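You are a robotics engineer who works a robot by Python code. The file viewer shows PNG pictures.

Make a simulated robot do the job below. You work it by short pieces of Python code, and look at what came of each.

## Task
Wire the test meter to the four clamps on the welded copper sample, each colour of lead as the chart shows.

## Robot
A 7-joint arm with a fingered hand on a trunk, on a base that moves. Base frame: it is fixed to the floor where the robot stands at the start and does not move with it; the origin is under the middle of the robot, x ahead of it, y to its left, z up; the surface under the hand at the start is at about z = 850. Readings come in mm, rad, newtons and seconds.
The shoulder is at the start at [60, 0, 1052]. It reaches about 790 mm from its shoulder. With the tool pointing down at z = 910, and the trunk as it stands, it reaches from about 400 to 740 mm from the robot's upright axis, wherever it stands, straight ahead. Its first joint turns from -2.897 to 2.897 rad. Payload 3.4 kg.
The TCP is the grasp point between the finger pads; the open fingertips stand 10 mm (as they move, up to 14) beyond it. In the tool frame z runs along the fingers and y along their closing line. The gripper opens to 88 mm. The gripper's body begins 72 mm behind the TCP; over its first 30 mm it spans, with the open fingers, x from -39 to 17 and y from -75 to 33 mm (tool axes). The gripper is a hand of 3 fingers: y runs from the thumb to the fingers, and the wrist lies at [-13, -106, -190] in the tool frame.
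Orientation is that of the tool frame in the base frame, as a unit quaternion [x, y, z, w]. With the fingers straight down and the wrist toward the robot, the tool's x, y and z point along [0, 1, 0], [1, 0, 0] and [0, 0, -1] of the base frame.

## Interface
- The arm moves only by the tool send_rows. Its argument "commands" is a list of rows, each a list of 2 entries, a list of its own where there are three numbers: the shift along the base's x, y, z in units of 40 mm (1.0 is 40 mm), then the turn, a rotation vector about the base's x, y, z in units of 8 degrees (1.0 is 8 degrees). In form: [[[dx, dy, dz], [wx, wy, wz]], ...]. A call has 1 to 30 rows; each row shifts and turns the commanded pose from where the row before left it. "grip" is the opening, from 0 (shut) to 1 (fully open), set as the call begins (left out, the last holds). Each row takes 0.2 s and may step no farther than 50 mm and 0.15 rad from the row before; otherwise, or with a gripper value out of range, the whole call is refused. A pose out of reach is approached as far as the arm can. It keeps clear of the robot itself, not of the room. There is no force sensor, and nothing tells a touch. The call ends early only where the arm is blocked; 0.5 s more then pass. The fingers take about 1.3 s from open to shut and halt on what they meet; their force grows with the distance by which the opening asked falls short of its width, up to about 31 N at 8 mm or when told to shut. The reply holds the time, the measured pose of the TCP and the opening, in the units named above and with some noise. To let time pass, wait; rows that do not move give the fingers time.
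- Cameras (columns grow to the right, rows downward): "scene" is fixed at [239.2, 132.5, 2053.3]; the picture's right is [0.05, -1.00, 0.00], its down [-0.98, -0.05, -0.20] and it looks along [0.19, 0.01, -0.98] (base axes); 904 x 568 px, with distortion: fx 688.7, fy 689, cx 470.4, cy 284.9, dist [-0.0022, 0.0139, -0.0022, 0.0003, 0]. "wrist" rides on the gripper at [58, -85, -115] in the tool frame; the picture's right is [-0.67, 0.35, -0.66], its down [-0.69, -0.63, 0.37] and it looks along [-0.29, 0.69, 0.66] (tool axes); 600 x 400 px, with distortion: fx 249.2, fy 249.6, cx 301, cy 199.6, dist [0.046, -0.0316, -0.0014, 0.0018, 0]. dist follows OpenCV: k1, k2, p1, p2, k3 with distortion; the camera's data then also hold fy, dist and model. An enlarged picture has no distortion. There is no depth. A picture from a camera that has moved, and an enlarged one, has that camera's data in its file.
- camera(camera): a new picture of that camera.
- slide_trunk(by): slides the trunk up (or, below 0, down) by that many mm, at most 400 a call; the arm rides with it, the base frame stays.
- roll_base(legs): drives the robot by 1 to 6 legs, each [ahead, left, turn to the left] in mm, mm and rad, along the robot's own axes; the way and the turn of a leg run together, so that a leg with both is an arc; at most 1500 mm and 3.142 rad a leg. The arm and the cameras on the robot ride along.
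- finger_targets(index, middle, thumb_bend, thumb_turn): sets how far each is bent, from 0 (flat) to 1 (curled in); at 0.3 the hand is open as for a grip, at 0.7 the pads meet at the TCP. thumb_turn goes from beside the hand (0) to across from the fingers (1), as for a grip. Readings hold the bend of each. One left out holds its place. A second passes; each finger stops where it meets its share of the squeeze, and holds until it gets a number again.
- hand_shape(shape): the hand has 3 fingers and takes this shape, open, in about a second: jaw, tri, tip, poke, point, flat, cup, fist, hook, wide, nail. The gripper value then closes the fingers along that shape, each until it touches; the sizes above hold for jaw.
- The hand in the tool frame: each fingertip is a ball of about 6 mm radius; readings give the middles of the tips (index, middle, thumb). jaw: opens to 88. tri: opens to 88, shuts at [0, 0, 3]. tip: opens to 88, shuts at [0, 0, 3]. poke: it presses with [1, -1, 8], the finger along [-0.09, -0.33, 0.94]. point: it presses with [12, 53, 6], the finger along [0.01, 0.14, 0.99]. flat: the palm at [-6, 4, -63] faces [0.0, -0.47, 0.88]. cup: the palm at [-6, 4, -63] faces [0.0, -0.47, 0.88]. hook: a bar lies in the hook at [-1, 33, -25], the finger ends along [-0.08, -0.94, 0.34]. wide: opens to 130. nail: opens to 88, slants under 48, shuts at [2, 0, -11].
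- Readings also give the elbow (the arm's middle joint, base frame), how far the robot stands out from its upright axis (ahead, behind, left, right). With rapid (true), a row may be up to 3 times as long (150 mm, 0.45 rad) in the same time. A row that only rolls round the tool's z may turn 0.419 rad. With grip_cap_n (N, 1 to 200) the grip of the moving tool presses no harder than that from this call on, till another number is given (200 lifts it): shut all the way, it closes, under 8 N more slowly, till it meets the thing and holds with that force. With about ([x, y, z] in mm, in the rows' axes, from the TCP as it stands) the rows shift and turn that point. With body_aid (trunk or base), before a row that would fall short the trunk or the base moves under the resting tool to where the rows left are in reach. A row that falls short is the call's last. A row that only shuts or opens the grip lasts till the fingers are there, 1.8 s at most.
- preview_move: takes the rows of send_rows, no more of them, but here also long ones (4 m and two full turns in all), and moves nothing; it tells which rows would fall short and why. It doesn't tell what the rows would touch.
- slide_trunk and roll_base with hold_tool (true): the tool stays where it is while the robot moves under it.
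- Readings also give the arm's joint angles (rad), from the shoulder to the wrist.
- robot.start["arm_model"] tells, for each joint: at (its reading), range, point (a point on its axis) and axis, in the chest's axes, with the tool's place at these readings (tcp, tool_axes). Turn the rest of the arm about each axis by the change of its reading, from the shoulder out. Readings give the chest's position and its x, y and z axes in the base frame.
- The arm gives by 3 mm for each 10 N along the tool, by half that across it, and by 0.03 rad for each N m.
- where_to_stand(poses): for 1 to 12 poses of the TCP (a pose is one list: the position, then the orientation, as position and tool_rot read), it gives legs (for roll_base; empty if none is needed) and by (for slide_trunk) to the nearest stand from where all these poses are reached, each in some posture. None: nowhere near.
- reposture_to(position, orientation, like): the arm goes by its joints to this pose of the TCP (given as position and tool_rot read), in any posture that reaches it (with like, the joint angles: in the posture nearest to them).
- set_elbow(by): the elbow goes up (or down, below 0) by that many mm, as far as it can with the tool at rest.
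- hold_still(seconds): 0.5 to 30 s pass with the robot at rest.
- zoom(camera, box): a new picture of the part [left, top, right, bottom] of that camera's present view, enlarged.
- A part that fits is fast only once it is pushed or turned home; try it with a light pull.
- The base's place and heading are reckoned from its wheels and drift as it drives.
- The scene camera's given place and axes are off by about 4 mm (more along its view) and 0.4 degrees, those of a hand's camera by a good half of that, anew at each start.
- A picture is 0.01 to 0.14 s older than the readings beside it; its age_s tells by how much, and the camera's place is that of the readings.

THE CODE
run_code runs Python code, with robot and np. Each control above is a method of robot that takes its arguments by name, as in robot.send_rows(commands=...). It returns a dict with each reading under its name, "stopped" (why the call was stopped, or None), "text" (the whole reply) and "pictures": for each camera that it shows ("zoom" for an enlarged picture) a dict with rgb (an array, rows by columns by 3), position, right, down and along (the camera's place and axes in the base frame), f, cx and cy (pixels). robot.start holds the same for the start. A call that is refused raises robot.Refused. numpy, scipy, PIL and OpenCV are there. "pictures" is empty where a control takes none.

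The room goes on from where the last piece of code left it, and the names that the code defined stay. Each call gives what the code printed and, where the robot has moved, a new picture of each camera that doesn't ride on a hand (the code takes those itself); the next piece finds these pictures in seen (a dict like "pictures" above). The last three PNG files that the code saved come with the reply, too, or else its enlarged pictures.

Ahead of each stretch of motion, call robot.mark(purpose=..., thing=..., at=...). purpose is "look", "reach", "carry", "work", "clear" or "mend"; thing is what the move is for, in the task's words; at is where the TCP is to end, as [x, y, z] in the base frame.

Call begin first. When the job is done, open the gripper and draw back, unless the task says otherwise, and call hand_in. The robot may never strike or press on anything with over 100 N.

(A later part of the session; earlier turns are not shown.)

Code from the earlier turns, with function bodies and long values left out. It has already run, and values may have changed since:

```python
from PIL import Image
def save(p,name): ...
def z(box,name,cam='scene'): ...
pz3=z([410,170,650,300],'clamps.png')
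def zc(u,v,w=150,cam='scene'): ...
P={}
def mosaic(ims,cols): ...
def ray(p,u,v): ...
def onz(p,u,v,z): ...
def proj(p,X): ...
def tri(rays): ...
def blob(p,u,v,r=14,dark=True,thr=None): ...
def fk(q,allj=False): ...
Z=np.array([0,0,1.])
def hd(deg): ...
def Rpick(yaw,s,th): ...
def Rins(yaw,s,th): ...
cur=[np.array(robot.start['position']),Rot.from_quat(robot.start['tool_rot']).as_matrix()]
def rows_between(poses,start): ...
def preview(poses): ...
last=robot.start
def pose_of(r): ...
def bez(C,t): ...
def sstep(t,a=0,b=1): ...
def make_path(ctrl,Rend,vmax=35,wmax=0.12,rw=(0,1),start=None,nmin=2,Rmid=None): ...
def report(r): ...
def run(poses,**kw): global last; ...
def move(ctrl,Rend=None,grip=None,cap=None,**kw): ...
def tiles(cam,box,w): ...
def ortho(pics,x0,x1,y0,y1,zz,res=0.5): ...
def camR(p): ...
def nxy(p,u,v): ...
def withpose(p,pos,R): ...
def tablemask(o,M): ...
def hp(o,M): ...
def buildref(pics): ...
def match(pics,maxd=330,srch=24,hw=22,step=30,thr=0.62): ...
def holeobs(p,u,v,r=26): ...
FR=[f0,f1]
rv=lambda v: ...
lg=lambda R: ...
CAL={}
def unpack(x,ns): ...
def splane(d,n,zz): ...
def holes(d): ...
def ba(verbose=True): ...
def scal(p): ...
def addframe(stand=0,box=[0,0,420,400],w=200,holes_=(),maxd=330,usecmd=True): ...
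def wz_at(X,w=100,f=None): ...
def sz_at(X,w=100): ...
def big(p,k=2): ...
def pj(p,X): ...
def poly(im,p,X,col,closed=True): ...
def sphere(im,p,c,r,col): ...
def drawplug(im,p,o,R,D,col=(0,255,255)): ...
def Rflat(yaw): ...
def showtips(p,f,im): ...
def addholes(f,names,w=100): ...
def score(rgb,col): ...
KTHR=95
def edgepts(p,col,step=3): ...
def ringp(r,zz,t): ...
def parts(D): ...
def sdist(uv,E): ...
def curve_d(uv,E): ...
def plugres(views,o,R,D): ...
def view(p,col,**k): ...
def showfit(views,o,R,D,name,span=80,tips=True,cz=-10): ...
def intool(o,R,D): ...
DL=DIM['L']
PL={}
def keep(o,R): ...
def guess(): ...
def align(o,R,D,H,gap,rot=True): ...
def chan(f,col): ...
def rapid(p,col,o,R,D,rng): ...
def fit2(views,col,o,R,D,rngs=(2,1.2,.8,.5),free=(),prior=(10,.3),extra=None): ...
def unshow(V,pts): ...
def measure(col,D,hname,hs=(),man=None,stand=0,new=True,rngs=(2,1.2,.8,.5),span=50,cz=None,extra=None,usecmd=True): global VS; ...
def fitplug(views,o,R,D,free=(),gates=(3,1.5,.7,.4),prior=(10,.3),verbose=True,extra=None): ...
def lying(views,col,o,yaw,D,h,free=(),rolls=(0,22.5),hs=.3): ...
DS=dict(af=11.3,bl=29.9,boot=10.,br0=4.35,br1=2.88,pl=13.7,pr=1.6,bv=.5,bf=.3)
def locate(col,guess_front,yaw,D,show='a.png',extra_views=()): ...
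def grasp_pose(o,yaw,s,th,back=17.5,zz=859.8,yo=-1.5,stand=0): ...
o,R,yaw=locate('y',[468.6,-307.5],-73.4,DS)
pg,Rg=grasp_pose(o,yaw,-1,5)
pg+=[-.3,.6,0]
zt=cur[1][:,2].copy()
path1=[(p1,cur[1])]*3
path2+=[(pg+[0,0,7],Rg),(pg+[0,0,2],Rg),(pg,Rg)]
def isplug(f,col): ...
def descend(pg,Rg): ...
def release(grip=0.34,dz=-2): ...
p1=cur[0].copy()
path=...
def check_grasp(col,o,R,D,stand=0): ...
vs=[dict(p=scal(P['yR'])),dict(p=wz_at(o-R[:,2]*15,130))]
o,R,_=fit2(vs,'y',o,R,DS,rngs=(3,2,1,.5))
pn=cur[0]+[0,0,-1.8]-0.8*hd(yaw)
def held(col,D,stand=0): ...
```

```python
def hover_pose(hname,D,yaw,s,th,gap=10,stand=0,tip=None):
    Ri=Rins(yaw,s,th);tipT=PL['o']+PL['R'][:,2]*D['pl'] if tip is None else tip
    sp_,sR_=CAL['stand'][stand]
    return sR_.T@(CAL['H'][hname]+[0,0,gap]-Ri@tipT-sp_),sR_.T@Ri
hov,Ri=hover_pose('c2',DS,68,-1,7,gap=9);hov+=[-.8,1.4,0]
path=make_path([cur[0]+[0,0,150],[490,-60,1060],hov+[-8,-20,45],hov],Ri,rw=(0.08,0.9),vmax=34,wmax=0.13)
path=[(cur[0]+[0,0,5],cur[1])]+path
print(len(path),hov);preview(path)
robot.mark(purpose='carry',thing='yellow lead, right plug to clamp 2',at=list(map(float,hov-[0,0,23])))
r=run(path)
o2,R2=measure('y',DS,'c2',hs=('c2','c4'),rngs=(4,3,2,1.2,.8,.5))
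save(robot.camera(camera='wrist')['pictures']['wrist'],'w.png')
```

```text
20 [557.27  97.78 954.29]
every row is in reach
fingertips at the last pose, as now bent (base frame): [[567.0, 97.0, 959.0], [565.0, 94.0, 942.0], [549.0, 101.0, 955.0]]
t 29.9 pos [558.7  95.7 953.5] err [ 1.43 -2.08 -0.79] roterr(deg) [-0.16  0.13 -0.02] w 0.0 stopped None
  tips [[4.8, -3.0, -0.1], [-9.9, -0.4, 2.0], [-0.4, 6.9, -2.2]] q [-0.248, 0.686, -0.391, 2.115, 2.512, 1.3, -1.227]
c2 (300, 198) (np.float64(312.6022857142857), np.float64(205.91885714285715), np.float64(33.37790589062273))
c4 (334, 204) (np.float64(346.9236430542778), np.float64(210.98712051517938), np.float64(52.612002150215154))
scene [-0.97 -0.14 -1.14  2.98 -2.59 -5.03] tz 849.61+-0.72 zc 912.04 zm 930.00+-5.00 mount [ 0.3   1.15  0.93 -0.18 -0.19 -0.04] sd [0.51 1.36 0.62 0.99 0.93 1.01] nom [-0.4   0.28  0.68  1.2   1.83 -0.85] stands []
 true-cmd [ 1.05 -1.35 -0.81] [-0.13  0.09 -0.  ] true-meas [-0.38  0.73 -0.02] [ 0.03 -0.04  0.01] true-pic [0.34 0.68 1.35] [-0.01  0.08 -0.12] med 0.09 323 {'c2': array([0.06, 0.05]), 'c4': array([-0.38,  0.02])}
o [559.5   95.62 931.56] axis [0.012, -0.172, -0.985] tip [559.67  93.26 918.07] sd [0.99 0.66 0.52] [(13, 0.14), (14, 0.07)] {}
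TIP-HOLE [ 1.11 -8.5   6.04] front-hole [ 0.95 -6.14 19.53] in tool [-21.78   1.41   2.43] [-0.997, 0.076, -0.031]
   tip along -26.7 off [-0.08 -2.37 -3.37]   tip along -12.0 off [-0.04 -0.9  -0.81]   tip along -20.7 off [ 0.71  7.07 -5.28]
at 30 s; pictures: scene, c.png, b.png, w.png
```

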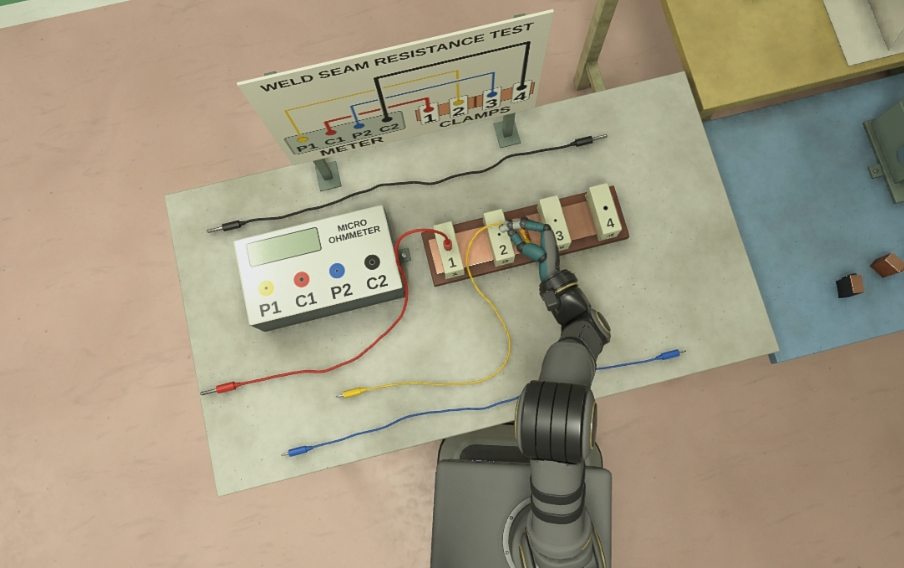

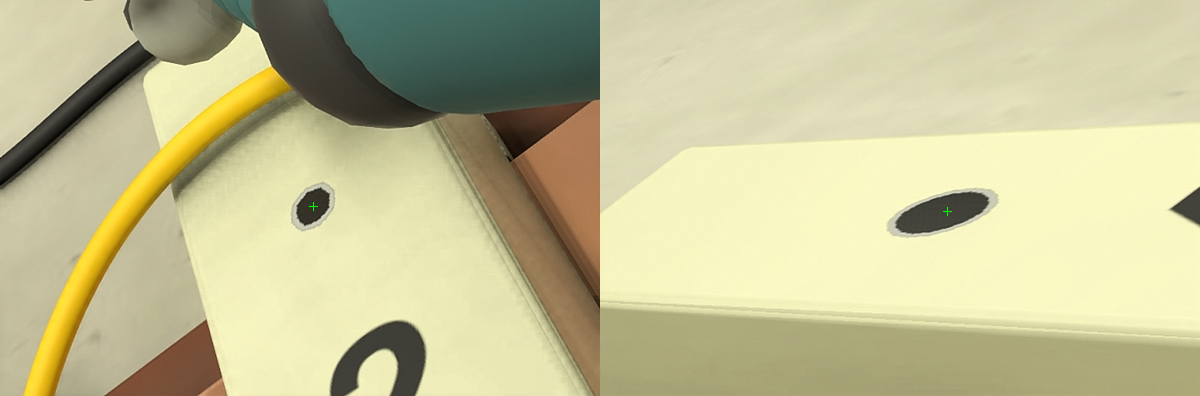

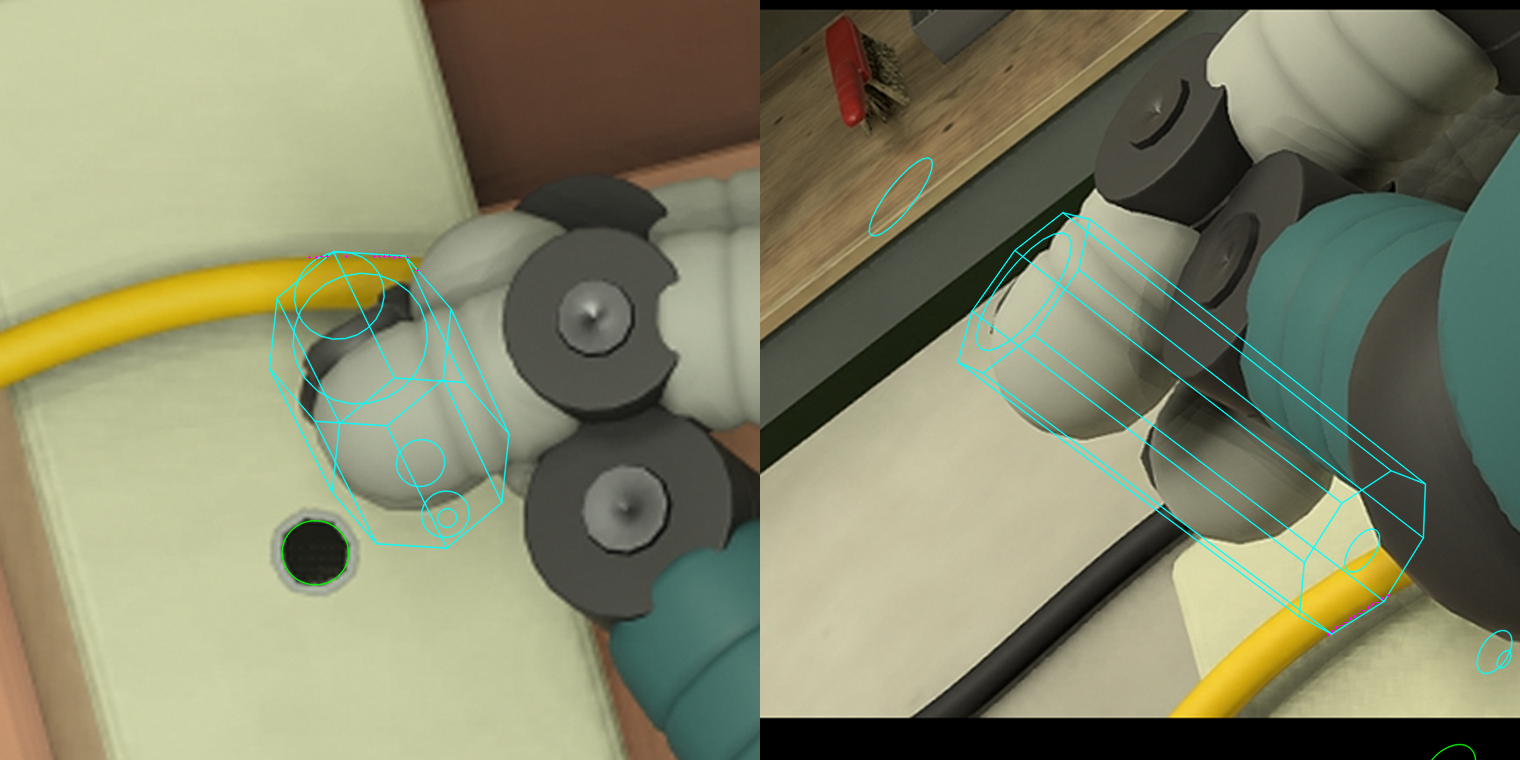

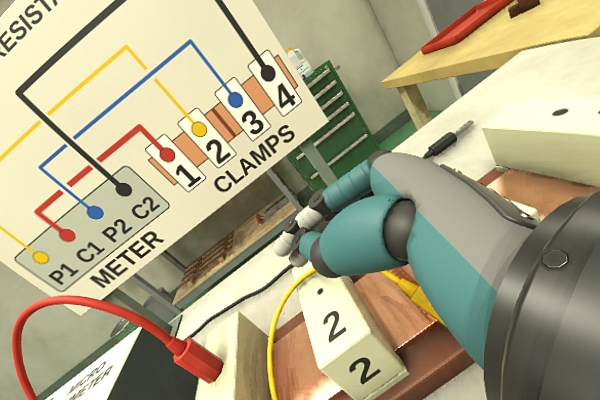

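```python
save(zc(520,235,130),'a.png')
save(zc(415,295,130,'wrist'),'b.png')
save(zc(215,355,130,'wrist'),'c.png')
print(last['text'])
```

```text
clock: 29.9
position: [558.7, 95.7, 953.5]
tool_rot: [0.622, 0.419, 0.548, -0.37]
width: 0.0
shape: jaw
bend: [0.74, 0.72, 0.77, 1.0]
fingertips: [[4.8, -3.0, -0.1], [-9.9, -0.4, 2.0], [-0.4, 6.9, -2.2]]
joint angles: [-0.248, 0.686, -0.391, 2.115, 2.512, 1.3, -1.227]
elbow: [248.4, 33.5, 1232.8]
joints allow a turn about the tool's z of: [3.491, -2.269]
trunk travel left (down, up): [-525.0, 65.0]
robot x, y, heading: [1.4, -0.6, -0.005]
stands out: [584.0, 245.0, 251.0, 237.0]
chest position: [0.3, 0.9, 1050.1]
chest axes: [[1.0, 0.0, 0.0001], [0.0, 1.0, -0.0006], [-0.0001, 0.0006, 1.0]]
at 30 s; pictures: a.png, b.png, c.png
```

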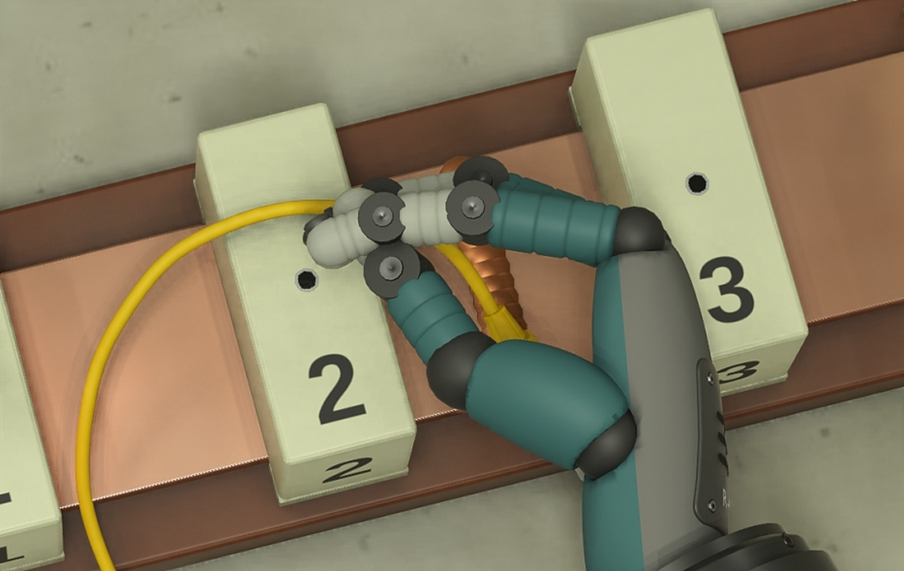

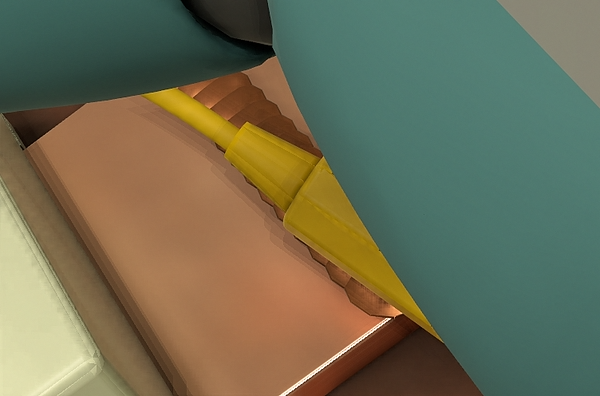

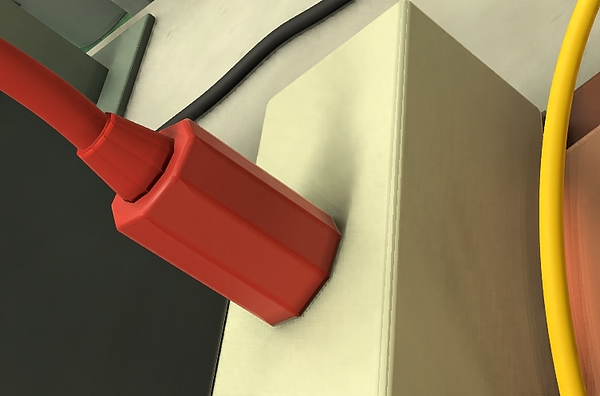

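```python
pa=scal(zc(527,243,50));pb=withpose(zc(415,295,130,'wrist'),*FR[-1]['cam'])
save(pa,'a.png')
pa0=scal(zc(520,235,130))
print(tri([ray(pa0,498,314),ray(pb,236,140)]))
print(tri([ray(pa0,512,334),ray(pb,305,188)]))
# sample geometry
pz3c=scal(pz3)
for n,(u,v,zz) in dict(baseFL=(92,470,862),baseFR=(825,292,862),cuFL=(101,430,868),cuR=(700,283,868),c2FL=(322,378,912),c2FR=(394,360,912),c3FL=(533,325,912),c3FR=(606,307,912),c3BL=(488,150,912)).items():
    X=onz(pz3c,u,v,zz);print(n,X,'u,v',X@hd(17.2),X@hd(107.2))
print(CAL['H'])
```

```text
(array([556.72,  53.57, 894.56]), [np.float64(0.3985594013896076), np.float64(0.3985594013895661)])
(array([554.7 ,  49.19, 883.5 ]), [np.float64(0.469993481448531), np.float64(0.4699934814484399)])
baseFL [476.19 210.72 862.  ] u,v 517.2014610737419 60.480555524910834
baseFR [ 578.78 -131.61  862.  ] u,v 513.9747725234303 -296.8772829249897
cuFL [494.23 207.24 868.  ] u,v 533.4068888922641 51.82155655888362
cuR [578.66 -71.33 868.  ] u,v 531.6927615117837 -239.25491396188096
c2FL [513.47 106.13 912.  ] u,v 521.8896034591043 -50.45146878900028
c2FR [523.38  73.95 912.  ] u,v 521.8387582680862 -84.12008409951243
c3FL [542.7   11.59 912.  ] u,v 521.852820673493 -149.40520380341366
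c3FR [552.7  -21.29 912.  ] u,v 521.6882583416502 -183.7779676863198
c3BL [624.74  34.33 912.  ] u,v 606.953527522992 -151.95140339570906
{'P1': array([442.34, 485.6 , 930.  ]), 'C1': array([459.95, 428.  , 930.  ]), 'P2': array([477.62, 370.24, 930.  ]), 'C2': array([495.3 , 312.73, 930.  ]), 'c1': array([532.22, 187.78, 912.04]), 'c2': array([558.56, 101.77, 912.04]), 'c3': array([587.82,   6.24, 912.04]), 'c4': array([614.11, -79.74, 912.04])}
at 30 s; pictures: a.png
```

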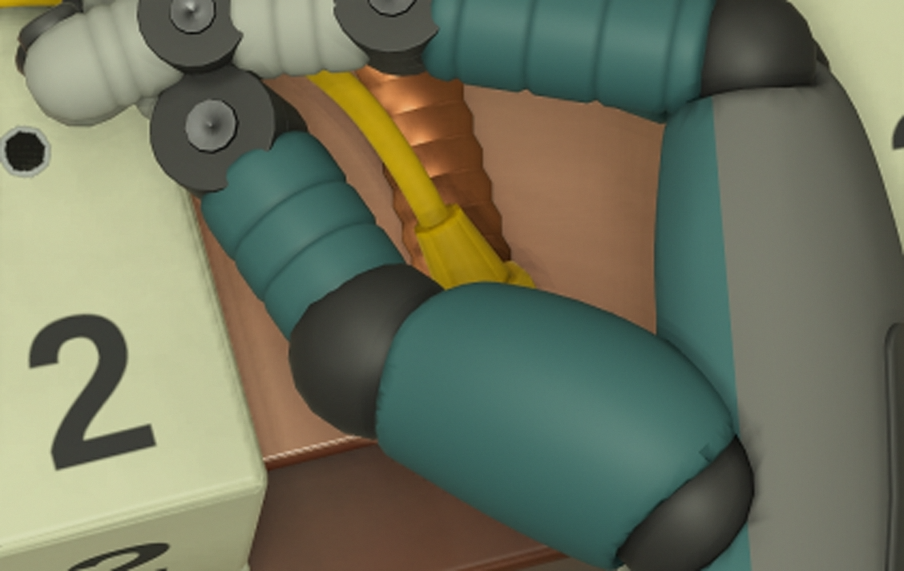

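```python
def Raxis(a,roll=0):
    a=np.array(a,float);a/=np.linalg.norm(a);e=np.cross([0.01,0.02,1],a);e/=np.linalg.norm(e)
    return np.column_stack([e,np.cross(a,e),a])@rv([0,0,np.radians(roll)])
vs=[dict(p=pa,man=dict(top=[(416,231),(456,204),(436,225)],base=[(438,284),(503,258)],boot=[(425,255),(478,230)],body=[(515,262),(530,280)])),
    dict(p=pb,man=dict(top=[(225,155),(247,122)],base=[(287,208),(321,158),(306,182)],boot=[(255,182),(285,140)],body=[(284,222),(330,260),(436,345)]))]
best=[]
for el in (20,40,60):
  for rl in (0,22):
    a=hd(-135)*np.cos(np.radians(el))-Z*np.sin(np.radians(el));o=np.array([556.7,53.6,894.6])+40*a
    for V in vs: V['E']=V['E0']=np.zeros((0,2))
    o,R,_=fitplug(vs,o,Raxis(a,rl),DS,gates=(3,3,3),prior=(30,1),verbose=False)
    o,R,_=fit2(vs,'y',o,R,DS,rngs=(1,.6))
showfit(vs,o,R,DS,'b.png',tips=False,span=90,cz=-18)
oy,Ry=o,R
```

```text
o [537.08  35.91 864.23] axis [-0.504, -0.442, -0.742] tip [530.17  29.86 854.07] sd [0.32 0.13 0.31] [(13, 0.22), (3, 0.8), (2, 0.61), (2, 0.08), (2, 0.27), (30, 0.22), (2, 0.2), (3, 0.44), (2, 0.04), (3, 0.18)] {}
o [537.07  35.92 864.22] axis [-0.504, -0.442, -0.742] tip [530.17  29.87 854.06] sd [0.32 0.13 0.31] [(13, 0.22), (3, 0.8), (2, 0.61), (2, 0.08), (2, 0.27), (26, 0.22), (2, 0.21), (3, 0.44), (2, 0.04), (3, 0.18)] {}
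o [537.07  35.92 864.22] axis [-0.504, -0.442, -0.742] tip [530.17  29.87 854.06] sd [0.32 0.13 0.31] [(13, 0.21), (3, 0.8), (2, 0.61), (2, 0.08), (2, 0.27), (25, 0.22), (2, 0.21), (3, 0.44), (2, 0.04), (3, 0.18)] {}
o [537.07  35.91 864.24] axis [-0.504, -0.442, -0.742] tip [530.16  29.86 854.08] sd [0.32 0.13 0.31] [(14, 0.23), (3, 0.8), (2, 0.62), (2, 0.08), (2, 0.27), (29, 0.24), (2, 0.2), (3, 0.44), (2, 0.04), (3, 0.19)] {}
o [539.14  37.04 864.15] axis [-0.43, -0.415, -0.802] tip [533.25  31.34 853.17] sd [0.41 0.18 0.27] [(14, 0.22), (3, 0.81), (2, 0.25), (2, 0.03), (2, 0.21), (25, 0.17), (2, 0.41), (3, 0.42), (2, 0.21), (3, 0.3)] {}
o [539.01  37.21 864.13] axis [-0.433, -0.411, -0.802] tip [533.08  31.58 853.14] sd [0.43 0.18 0.28] [(12, 0.29), (3, 0.81), (2, 0.27), (2, 0.04), (2, 0.3), (30, 0.2), (2, 0.42), (3, 0.43), (2, 0.23), (3, 0.24)] {}
at 30 s; pictures: b.png
```

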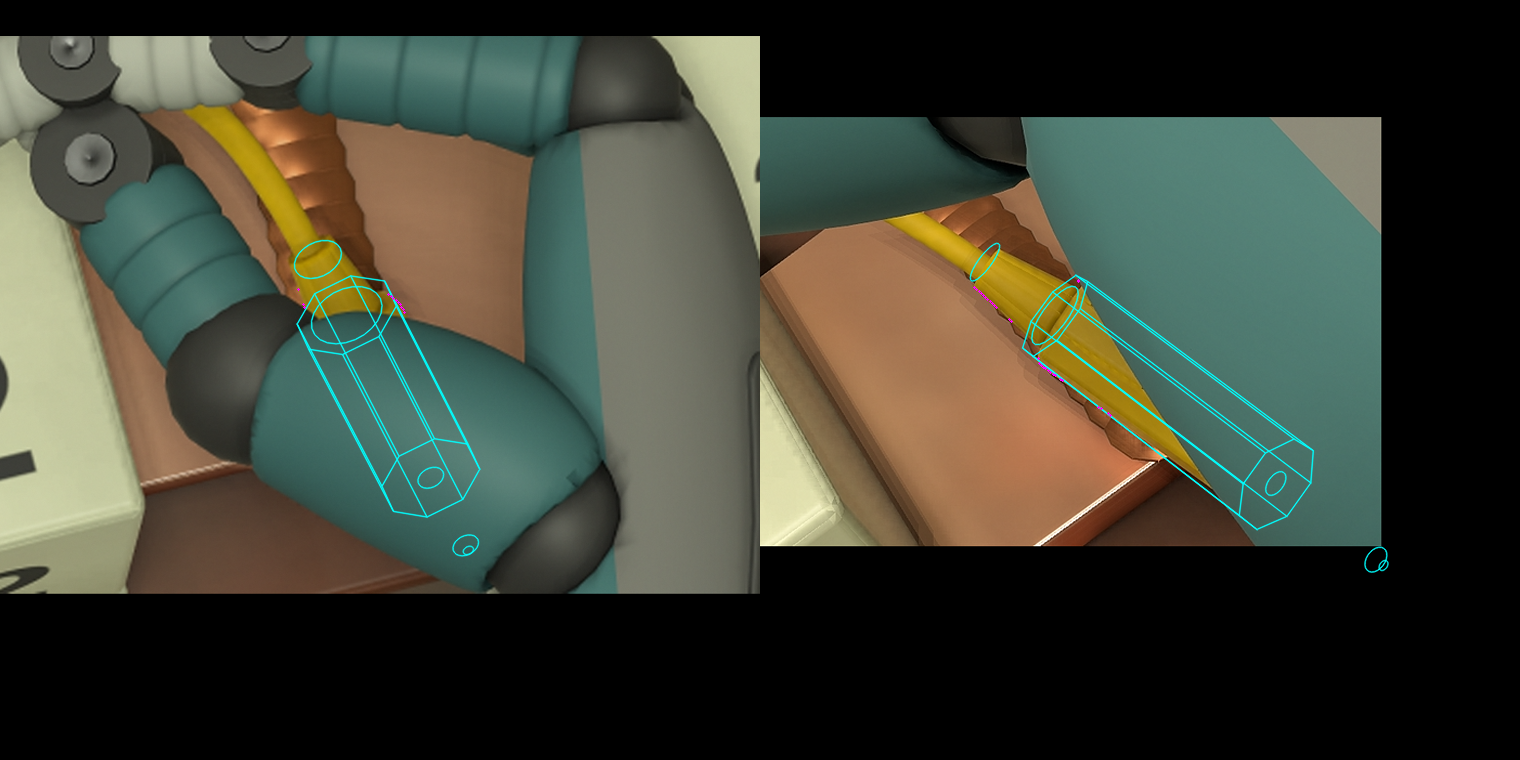

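```python
def Rgrasp(a,s,th=0,roll=0):
    a=np.array(a,float);a/=np.linalg.norm(a);n=-Z+a*a[2];n/=np.linalg.norm(n);t=np.radians(th)
    zt=n*np.cos(t)+a*np.sin(t);xt=s*(a*np.cos(t)-n*np.sin(t))
    return rv(a*np.radians(roll))@np.column_stack([xt,np.cross(zt,xt),zt])
a=hd(-142)*np.cos(np.radians(30))-Z*.5
Rg=Rgrasp(a,-1,5)
pm=np.array([530,100,990.])
path=make_path([cur[0]+[-5,0,25],pm],Rg,rw=(0.1,1),vmax=25,wmax=0.13)
preview(path)
robot.mark(purpose='mend',thing='dropped yellow plug',at=[545,42,876])
r=run(path,grip=0.7)
r=robot.hand_shape(shape='nail');last=r;report(r);print(r['bend'])
save(robot.camera(camera='wrist')['pictures']['wrist'],'w.png')
pa=sz_at([545,42,876],80);save(pa,'a.png')
```

```text
every row is in reach
fingertips at the last pose, as now bent (base frame): [[532.0, 104.0, 992.0], [524.0, 93.0, 984.0], [534.0, 92.0, 992.0]]
t 32.7 pos [529.6  97.4 990.1] err [-0.4 -2.6  0.1] roterr(deg) [-0.31 -0.03  0.07] w 61.1 stopped None
  tips [[5.0, 36.2, 4.4], [-8.1, 36.6, 2.4], [-0.1, -37.4, 2.3]] q [-1.354, 0.344, -1.115, 1.991, 2.697, -0.445, -1.381]
t 33.6 pos [529.7  97.4 990. ] err [-0.3 -2.6  0. ] roterr(deg) [-0.31 -0.03  0.07] w 80.7 stopped None
  tips [[1.6, 46.7, 2.8], [-8.9, -3.2, -34.8], [0.4, -50.1, 0.6]] q [-1.353, 0.344, -1.114, 1.991, 2.697, -0.443, -1.382]
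[0.32, 0.9, 0.34, 0.98]
at 34 s; pictures: scene, w.png, a.png
```

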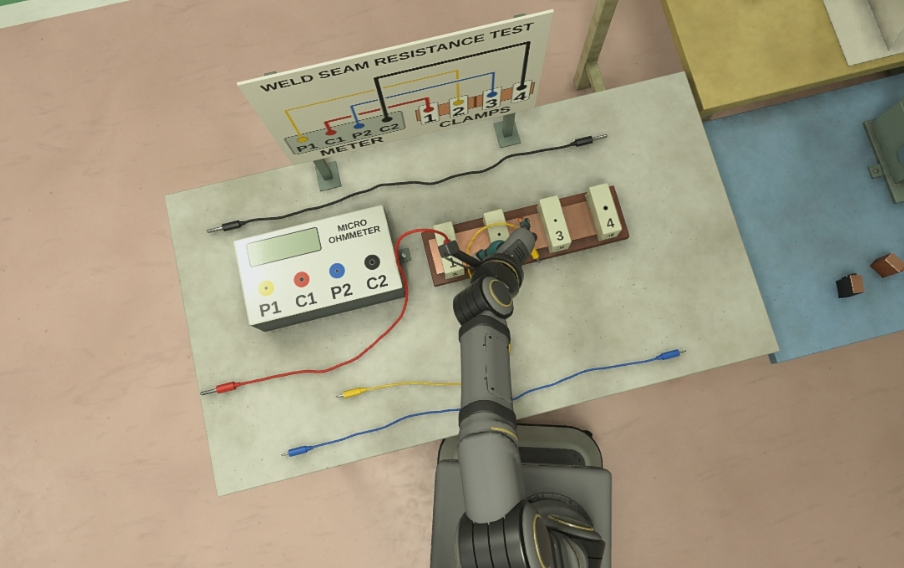

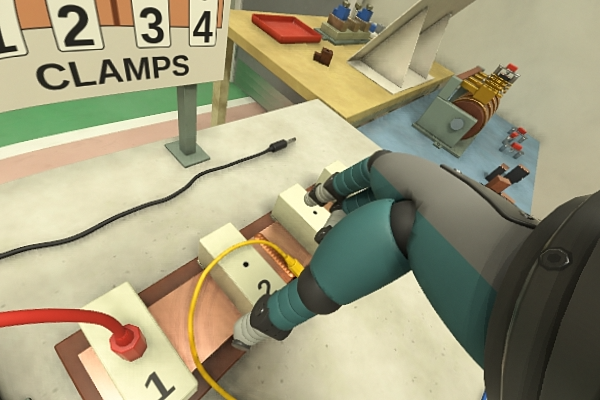

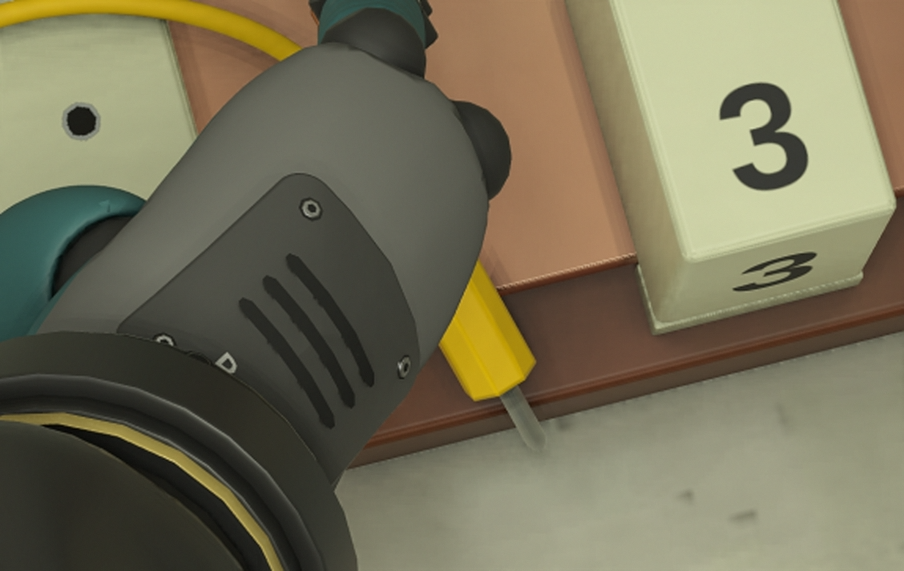

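```python
f=addframe(box=[0,0,600,400],maxd=450);ims=addholes(f,['c2','c3']);ba(1)
pc=wz_at([555,50,885],100)
v0=dict(p=scal(vs[0]['p']),man=vs[0]['man']);v1=dict(p=withpose(vs[1]['p'],*FR[-2]['cam']),man=vs[1]['man'])
v2=dict(p=scal(pa),man=dict(tip=[(541,450)],pin=[(502,400),(520,390),(524,443),(544,433)],body=[(441,344),(471,398),(480,263),(535,361),(523,382),(497,398)]))
v3=dict(p=pc)
vv=[v0,v1,v2,v3]
for el,rl in ((10,0),(10,22),(25,0),(25,22)):
    a=hd(-148)*np.cos(np.radians(el))-Z*np.sin(np.radians(el));o=np.array([556.7,53.6,890])+40*a
    for V in vv: V['E']=V['E0']=np.zeros((0,2))
    o,R,_=fitplug(vv,o,Raxis(a,rl),DS,gates=(3,3,3),prior=(30,1),verbose=False)
    o,R,_=fit2(vv,'y',o,R,DS,rngs=(1.5,1,.6))
showfit(vv,o,R,DS,'b.png',tips=False,span=90,cz=-18)
oy,Ry=o,R
```

```text
c2 (299, 198) (np.float64(289.6835616438356), np.float64(201.5068493150685), np.float64(30.487126261041215))
c3 (300, 197) (np.float64(294.3536585365854), np.float64(199.359756097561), np.float64(20.435815879801165))
scene [-1.06  0.15 -1.95  2.64 -3.05 -4.99] tz 849.59+-0.40 zc 911.97 zm 930.00+-5.00 mount [ 0.2   1.51  0.95 -0.08 -0.12 -0.19] sd [0.28 0.6  0.3  0.95 0.9  0.98] nom [-0.37  0.23  0.68  1.22  1.85 -0.91] stands []
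 true-cmd [-0.19 -1.    0.49] [-0.19 -0.07  0.1 ] true-meas [0.11 1.6  0.49] [ 0.12 -0.03  0.03] true-pic [-0.13 -1.28  0.22] [ 0.15 -0.03  0.05] med 0.08 464 {'c2': array([ 0.06, -0.05]), 'c3': array([ 0.04, -0.04])}
o [531.87  33.59 871.52] axis [-0.692, -0.521, -0.5] tip [522.39  26.46 864.67] sd [0.07 0.03 0.12] [(15, 0.17), (3, 0.24), (2, 1.08), (2, 0.17), (2, 0.12), (30, 0.06), (2, 0.05), (3, 0.22), (2, 0.19), (3, 0.49), (38, 0.11), (2, 0.1), (4, 0.14), (6, 0.31), (10, 0.18)] {}
o [531.87  33.59 871.52] axis [-0.692, -0.521, -0.5] tip [522.39  26.46 864.67] sd [0.07 0.03 0.12] [(15, 0.17), (3, 0.24), (2, 1.08), (2, 0.17), (2, 0.12), (30, 0.06), (2, 0.05), (3, 0.22), (2, 0.19), (3, 0.49), (35, 0.1), (2, 0.11), (4, 0.14), (6, 0.31), (10, 0.16)] {}
o [531.81  33.51 871.6 ] axis [-0.692, -0.522, -0.498] tip [522.33  26.36 864.77] sd [0.07 0.03 0.11] [(13, 0.16), (3, 0.21), (2, 1.14), (2, 0.16), (2, 0.22), (32, 0.1), (2, 0.06), (3, 0.22), (2, 0.19), (3, 0.52), (32, 0.11), (2, 0.05), (4, 0.13), (6, 0.39), (11, 0.13)] {}
o [531.87  33.59 871.53] axis [-0.692, -0.521, -0.5] tip [522.39  26.46 864.68] sd [0.07 0.03 0.12] [(14, 0.16), (3, 0.24), (2, 1.08), (2, 0.17), (2, 0.12), (28, 0.06), (2, 0.05), (3, 0.22), (2, 0.19), (3, 0.49), (36, 0.11), (2, 0.1), (4, 0.14), (6, 0.31), (12, 0.17)] {}
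at 40 s; pictures: b.png
```

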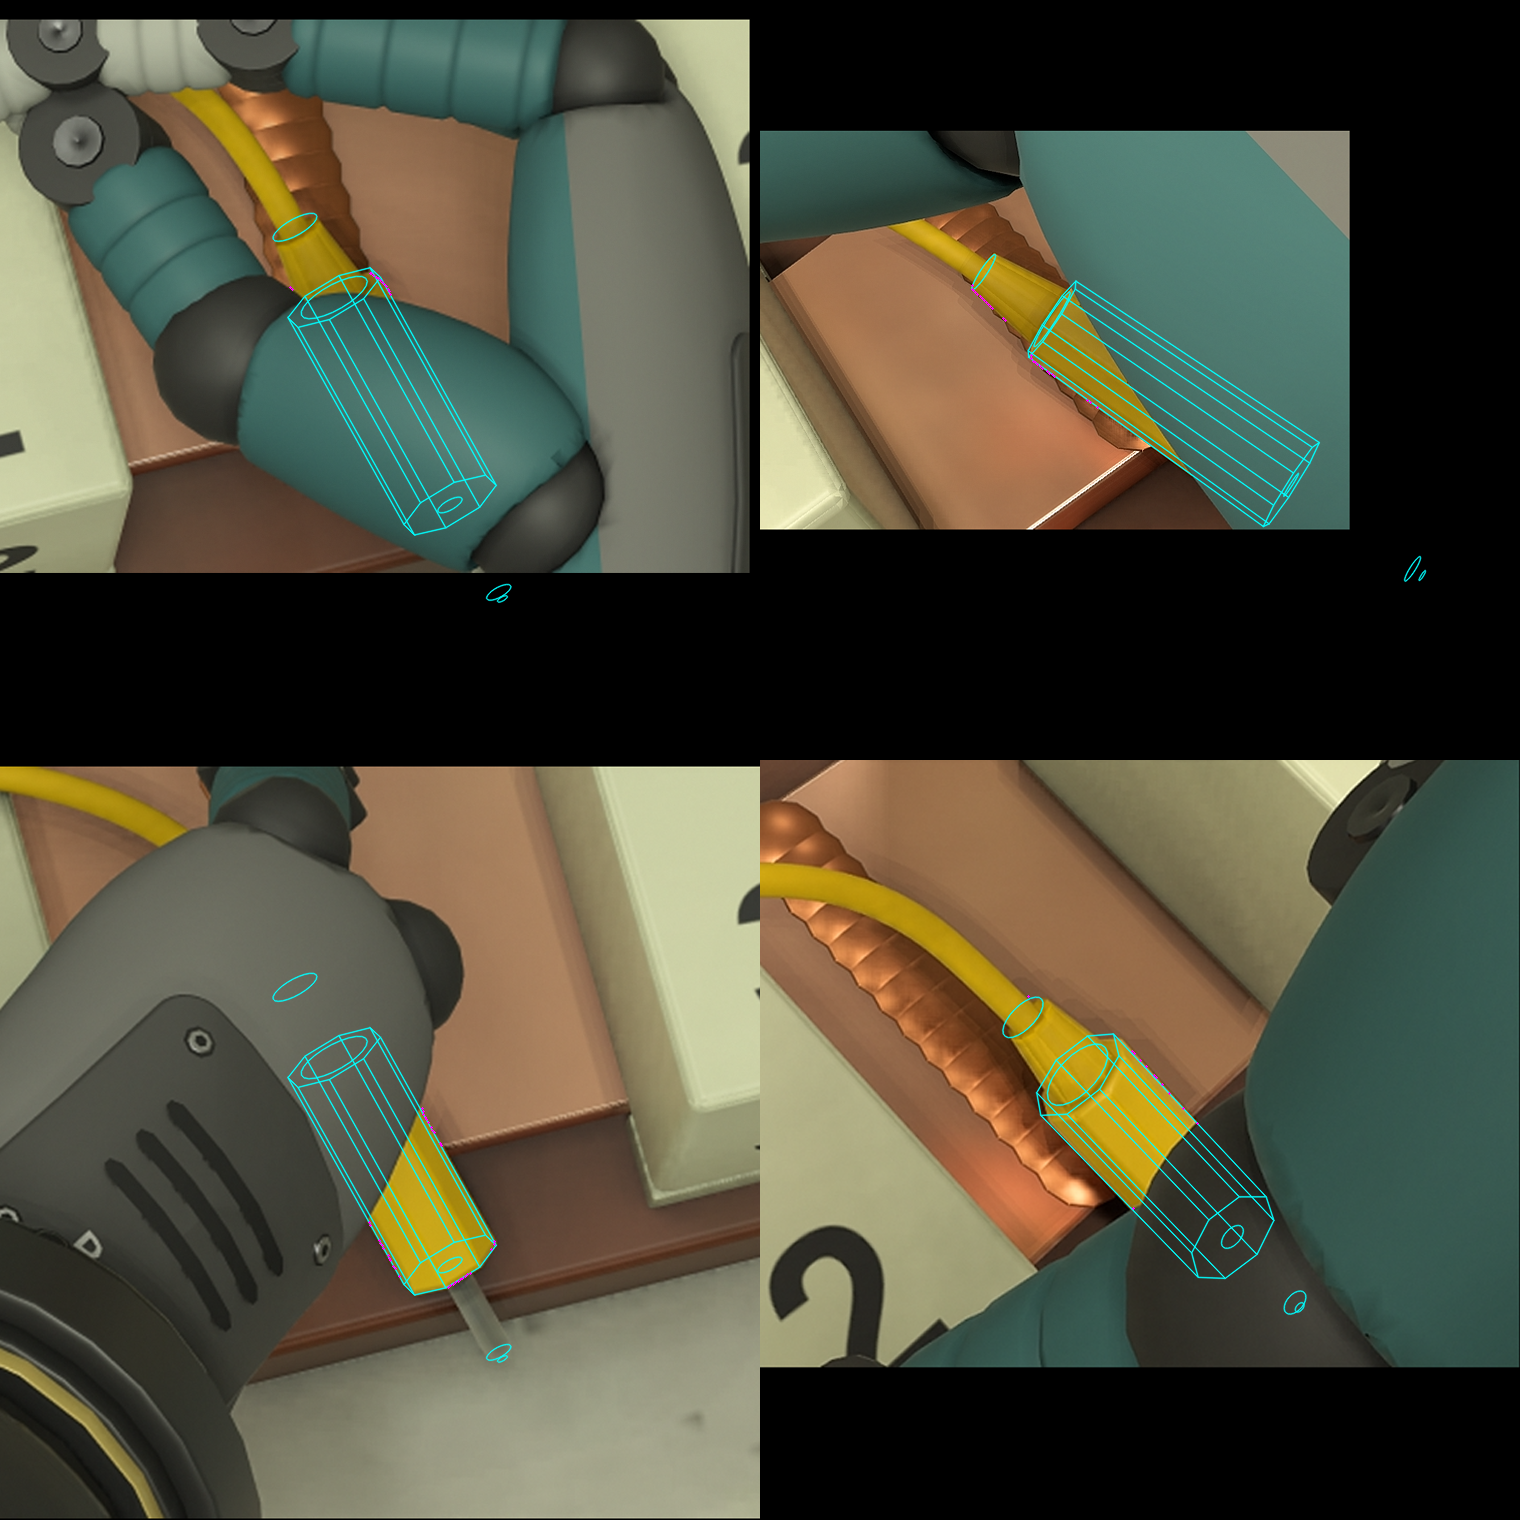

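```python
a=Ry[:,2];Rg=Rgrasp(a,-1,5)
cgy=oy-16*a
pre=cgy-40*Rg[:,2]
path=make_path([pre-25*Rg[:,2]+[0,5,10],pre],Rg,vmax=25)
r=run(path,grip=0.28);print(r['bend'])
f=addframe(box=[0,0,600,400],maxd=450);ba(1)
p=big(wz_at(cur[0],150));im=p['rgb'].copy();showtips(p,f,im);drawplug(im,p,oy,Ry,DS);Image.fromarray(im).save('a.png')
save(sz_at(cur[0],100),'b.png')
```

```text
t 44.3 pos [529.9  31.4 915.8] err [ 0.47 -0.36  0.02] roterr(deg) [ 0.24 -0.17  0.47] w 24.7 stopped None
  tips [[1.8, 18.2, -9.7], [-6.8, -2.4, -39.2], [0.9, -18.8, -12.3]] q [-1.023, 0.45, -0.937, 2.129, 2.466, -0.127, -1.169]
[0.7, 0.93, 0.5, 1.0]
scene [-0.66  0.13 -2.22  2.66 -2.93 -5.02] tz 849.59+-0.38 zc 911.95 zm 930.00+-5.00 mount [ 0.19  1.76  1.04 -0.03 -0.07 -0.11] sd [0.26 0.49 0.28 0.92 0.87 0.96] nom [-0.35  0.24  0.75  1.37  1.94 -0.81] stands []
 true-cmd [ 0.68 -0.28 -0.52] [ 0.2  -0.09  0.28] true-meas [ 0.21  0.07 -0.54] [-0.04  0.07 -0.18] true-pic [-0.54 -1.08  1.31] [-0.04 -0.04  0.04] med 0.08 325 {}
tip [539.15  15.46 924.77]
tip [510.51  19.5  947.84]
tip [515.22  43.74 926.8 ]
at 44 s; pictures: scene, a.png, b.png
```

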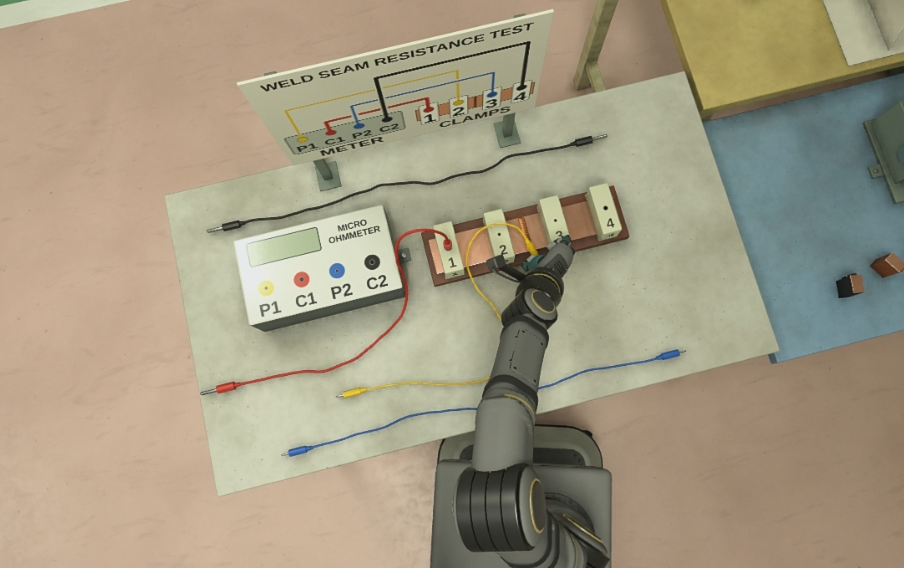

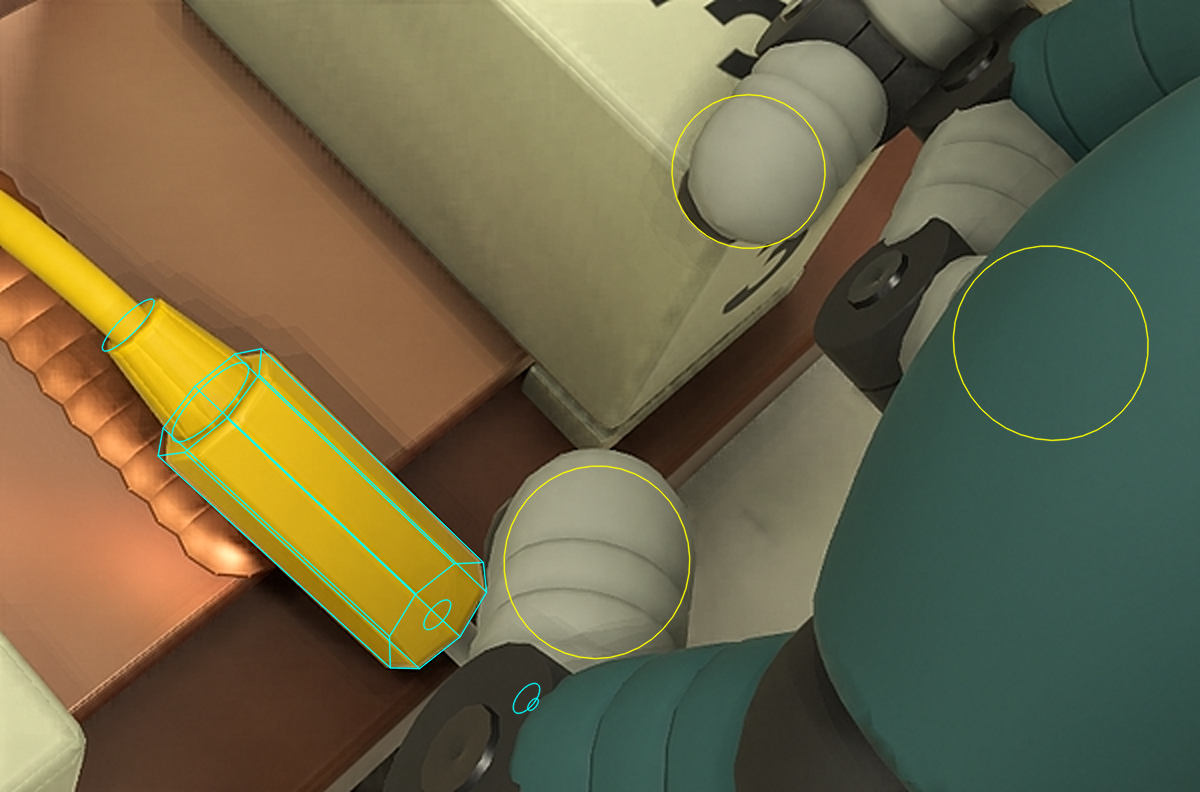

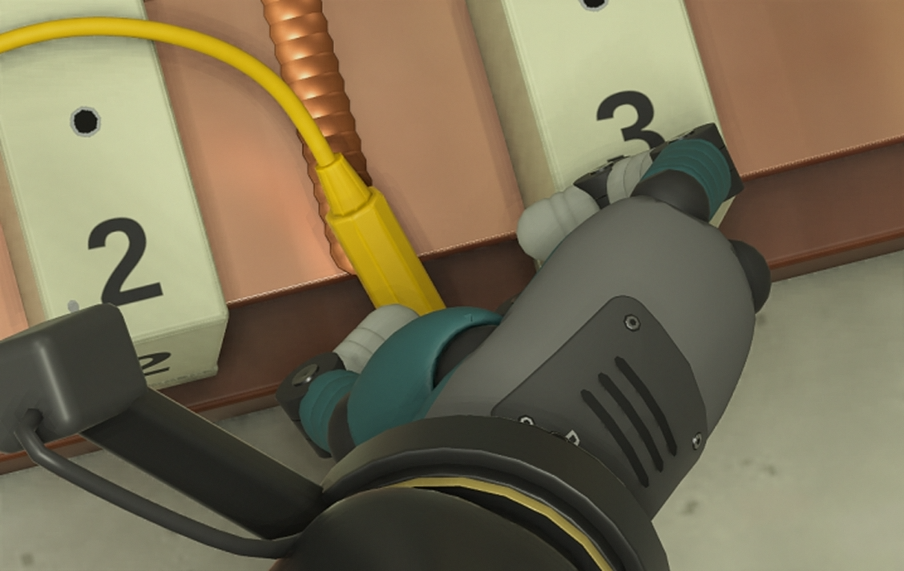

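```python
U=hd(17.2);Vv=hd(107.2)
def boxes():
    B={}
    for k in ('c1','c2','c3','c4'):
        h=CAL['H'][k];v=h@Vv;B[k]=(np.array([521.5,v-17,850]),np.array([608,v+17,912]))
    B['cu']=(np.array([532.5,-285,850]),np.array([596,52,869]));B['base']=(np.array([514,-297,850]),np.array([614,61,863]))
    B['meter']=(np.array([508,111,850]),np.array([658,371,931]));B['table']=(np.array([255,-500,800]),np.array([800,500,849.6]))
    return B
def handpts(w,shape='jaw'):
    e=(w-7)/2
    if shape=='jaw':
        ch=[[(5,6.5+e,3,5.7),(6,13.7+.85*e,-7.7,7.5),(8,22+.55*e,-27,8),(11,27.6,-65,9)],
            [(-9,8+e,3,5.7),(-10,19+.85*e,-7,7.5),(-12,36+.55*e,-26,8),(-14,30,-68,9)],
            [(0,-11-e,2,6.5),(0,-18-.85*e,-11.6,8.5),(0,-27.5-.5*e,-38.6,11),(-2,-24-.25*e,-56,15),(-4,-16,-74,15)]]
    else:
        ch=[[(2,9.5+e,-10,5.7),(3,21+e,-13,7.5),(7,39+.8*e,-26,8),(11,27.6,-65,9)],
            [(-7,-2,-39,5.7),(-8,5,-26,7.5),(-12,29,-24,8),(-14,30,-68,9)],
            [(1,-10-e,-12,6.5),(0,-25-e,-15,8.5),(0,-33-.6*e,-42,11),(-2,-27-.3*e,-58,15),(-4,-16,-74,15)]]
    ch+=[[(-3,15,-72,20),(-10,-25,-98,22),(-13,-52,-118,34),(-13,-106,-190,42)],[(58,-85,-115,18),(20,-70,-135,12)]]
    out=[];nm=[]
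    for ci,c in enumerate(ch):
        c=np.array(c,float)
        for j in range(len(c)-1):
            for t in np.linspace(0,1,6): out.append(c[j]*(1-t)+c[j+1]*t);nm.append(('idx','mid','thb','body','cam')[ci]+'%.1f'%(j+t))
    return np.array(out),nm
def clearance(p,R,w,shape='jaw',skip=()):
    Hh,nm=handpts(w,shape);X=p+Hh[:,:3]@R.T;X=np.c_[X@U,X@Vv,X[:,2]];res={}
    for k,(lo,hi) in boxes().items():
        if k in skip: continue
        d=np.maximum(lo-X,X-hi);s=np.linalg.norm(np.maximum(d,0),axis=1)+np.minimum(d.max(1),0)-Hh[:,3];res[k]=(round(float(s.min()),1),nm[s.argmin()])
    return res
vv=[dict(p=sz_at(oy,70)),dict(p=wz_at(oy-15*Ry[:,2],110))]
oy,Ry,_=fit2(vv,'y',oy,Ry,DS,rngs=(1.5,1,.6));a=Ry[:,2]
for th in (5,-3):
  for roll in (0,-10,-20,-30,10,20,30):
    Rg=Rgrasp(a,-1,th,roll);pg=oy-16.5*a-Rg@[0,-1,0.5]
    c=clearance(pg,Rg,21);print(th,roll,Rg[:,2],{k:v for k,v in c.items() if v[0]<12})
```

```text
o [532.18  33.58 870.83] axis [-0.666, -0.514, -0.54] tip [523.05  26.54 863.44] sd [0.19 0.12 0.3 ] [(52, 0.03), (61, 0.03)] {}
5 0 [ 0.37  0.28 -0.89] {'c2': (7.5, 'thb1.2'), 'c3': (-12.8, 'mid1.4'), 'cu': (-0.9, 'mid0.0'), 'base': (4.6, 'mid0.0')}
5 -10 [ 0.26  0.42 -0.87] {'c2': (10.8, 'thb1.0'), 'c3': (-16.5, 'mid1.6'), 'cu': (-3.5, 'mid0.0'), 'base': (2.3, 'mid0.0')}
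5 -20 [ 0.13  0.53 -0.84] {'c3': (-20.9, 'mid2.0'), 'cu': (-5.9, 'mid0.0'), 'base': (0.1, 'mid0.0')}
5 -30 [ 0.01  0.63 -0.77] {'c3': (-23.1, 'mid2.0'), 'cu': (-7.5, 'mid0.2'), 'base': (-1.9, 'mid0.0'), 'table': (11.5, 'mid0.0')}
5 10 [ 0.47  0.14 -0.87] {'c2': (3.7, 'thb1.4'), 'c3': (-9.3, 'mid1.4'), 'cu': (1.8, 'mid0.0'), 'base': (6.4, 'thb0.0')}
5 20 [ 0.55 -0.01 -0.84] {'c2': (-0.1, 'thb1.4'), 'c3': (-5.5, 'mid1.4'), 'cu': (-1.0, 'thb0.0'), 'base': (4.1, 'thb0.0')}
5 30 [ 0.61 -0.15 -0.77] {'c2': (-3.7, 'thb1.4'), 'c3': (-1.2, 'mid1.2'), 'cu': (-3.8, 'thb0.0'), 'base': (1.9, 'thb0.0')}
-3 0 [ 0.46  0.36 -0.81] {'c2': (8.4, 'thb1.0'), 'c3': (-12.2, 'mid1.4'), 'cu': (-2.1, 'mid0.0'), 'base': (3.8, 'mid0.0')}
-3 -10 [ 0.35  0.49 -0.8 ] {'c2': (11.6, 'thb1.0'), 'c3': (-15.1, 'mid1.6'), 'cu': (-4.5, 'mid0.0'), 'base': (1.5, 'mid0.0')}
-3 -20 [ 0.23  0.61 -0.76] {'c3': (-18.8, 'mid1.8'), 'cu': (-6.6, 'mid0.0'), 'base': (-0.7, 'mid0.0')}
-3 -30 [ 0.1   0.71 -0.7 ] {'c3': (-23.0, 'mid2.0'), 'cu': (-8.5, 'mid0.4'), 'base': (-2.6, 'mid0.0'), 'table': (10.8, 'mid0.0')}
-3 10 [ 0.56  0.21 -0.8 ] {'c2': (5.4, 'thb1.2'), 'c3': (-8.5, 'mid1.4'), 'cu': (0.6, 'mid0.0'), 'base': (6.1, 'mid0.0')}
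-3 20 [ 0.64  0.07 -0.76] {'c2': (2.2, 'thb1.2'), 'c3': (-5.9, 'mid1.2'), 'cu': (-1.0, 'thb0.0'), 'base': (4.2, 'thb0.0')}
-3 30 [ 0.71 -0.08 -0.7 ] {'c2': (-1.2, 'thb1.4'), 'c3': (-1.7, 'mid1.2'), 'cu': (-3.8, 'thb0.0'), 'base': (2.0, 'thb0.0')}
at 44 s; pictures: 370_zoom.png, 371_zoom.png
```

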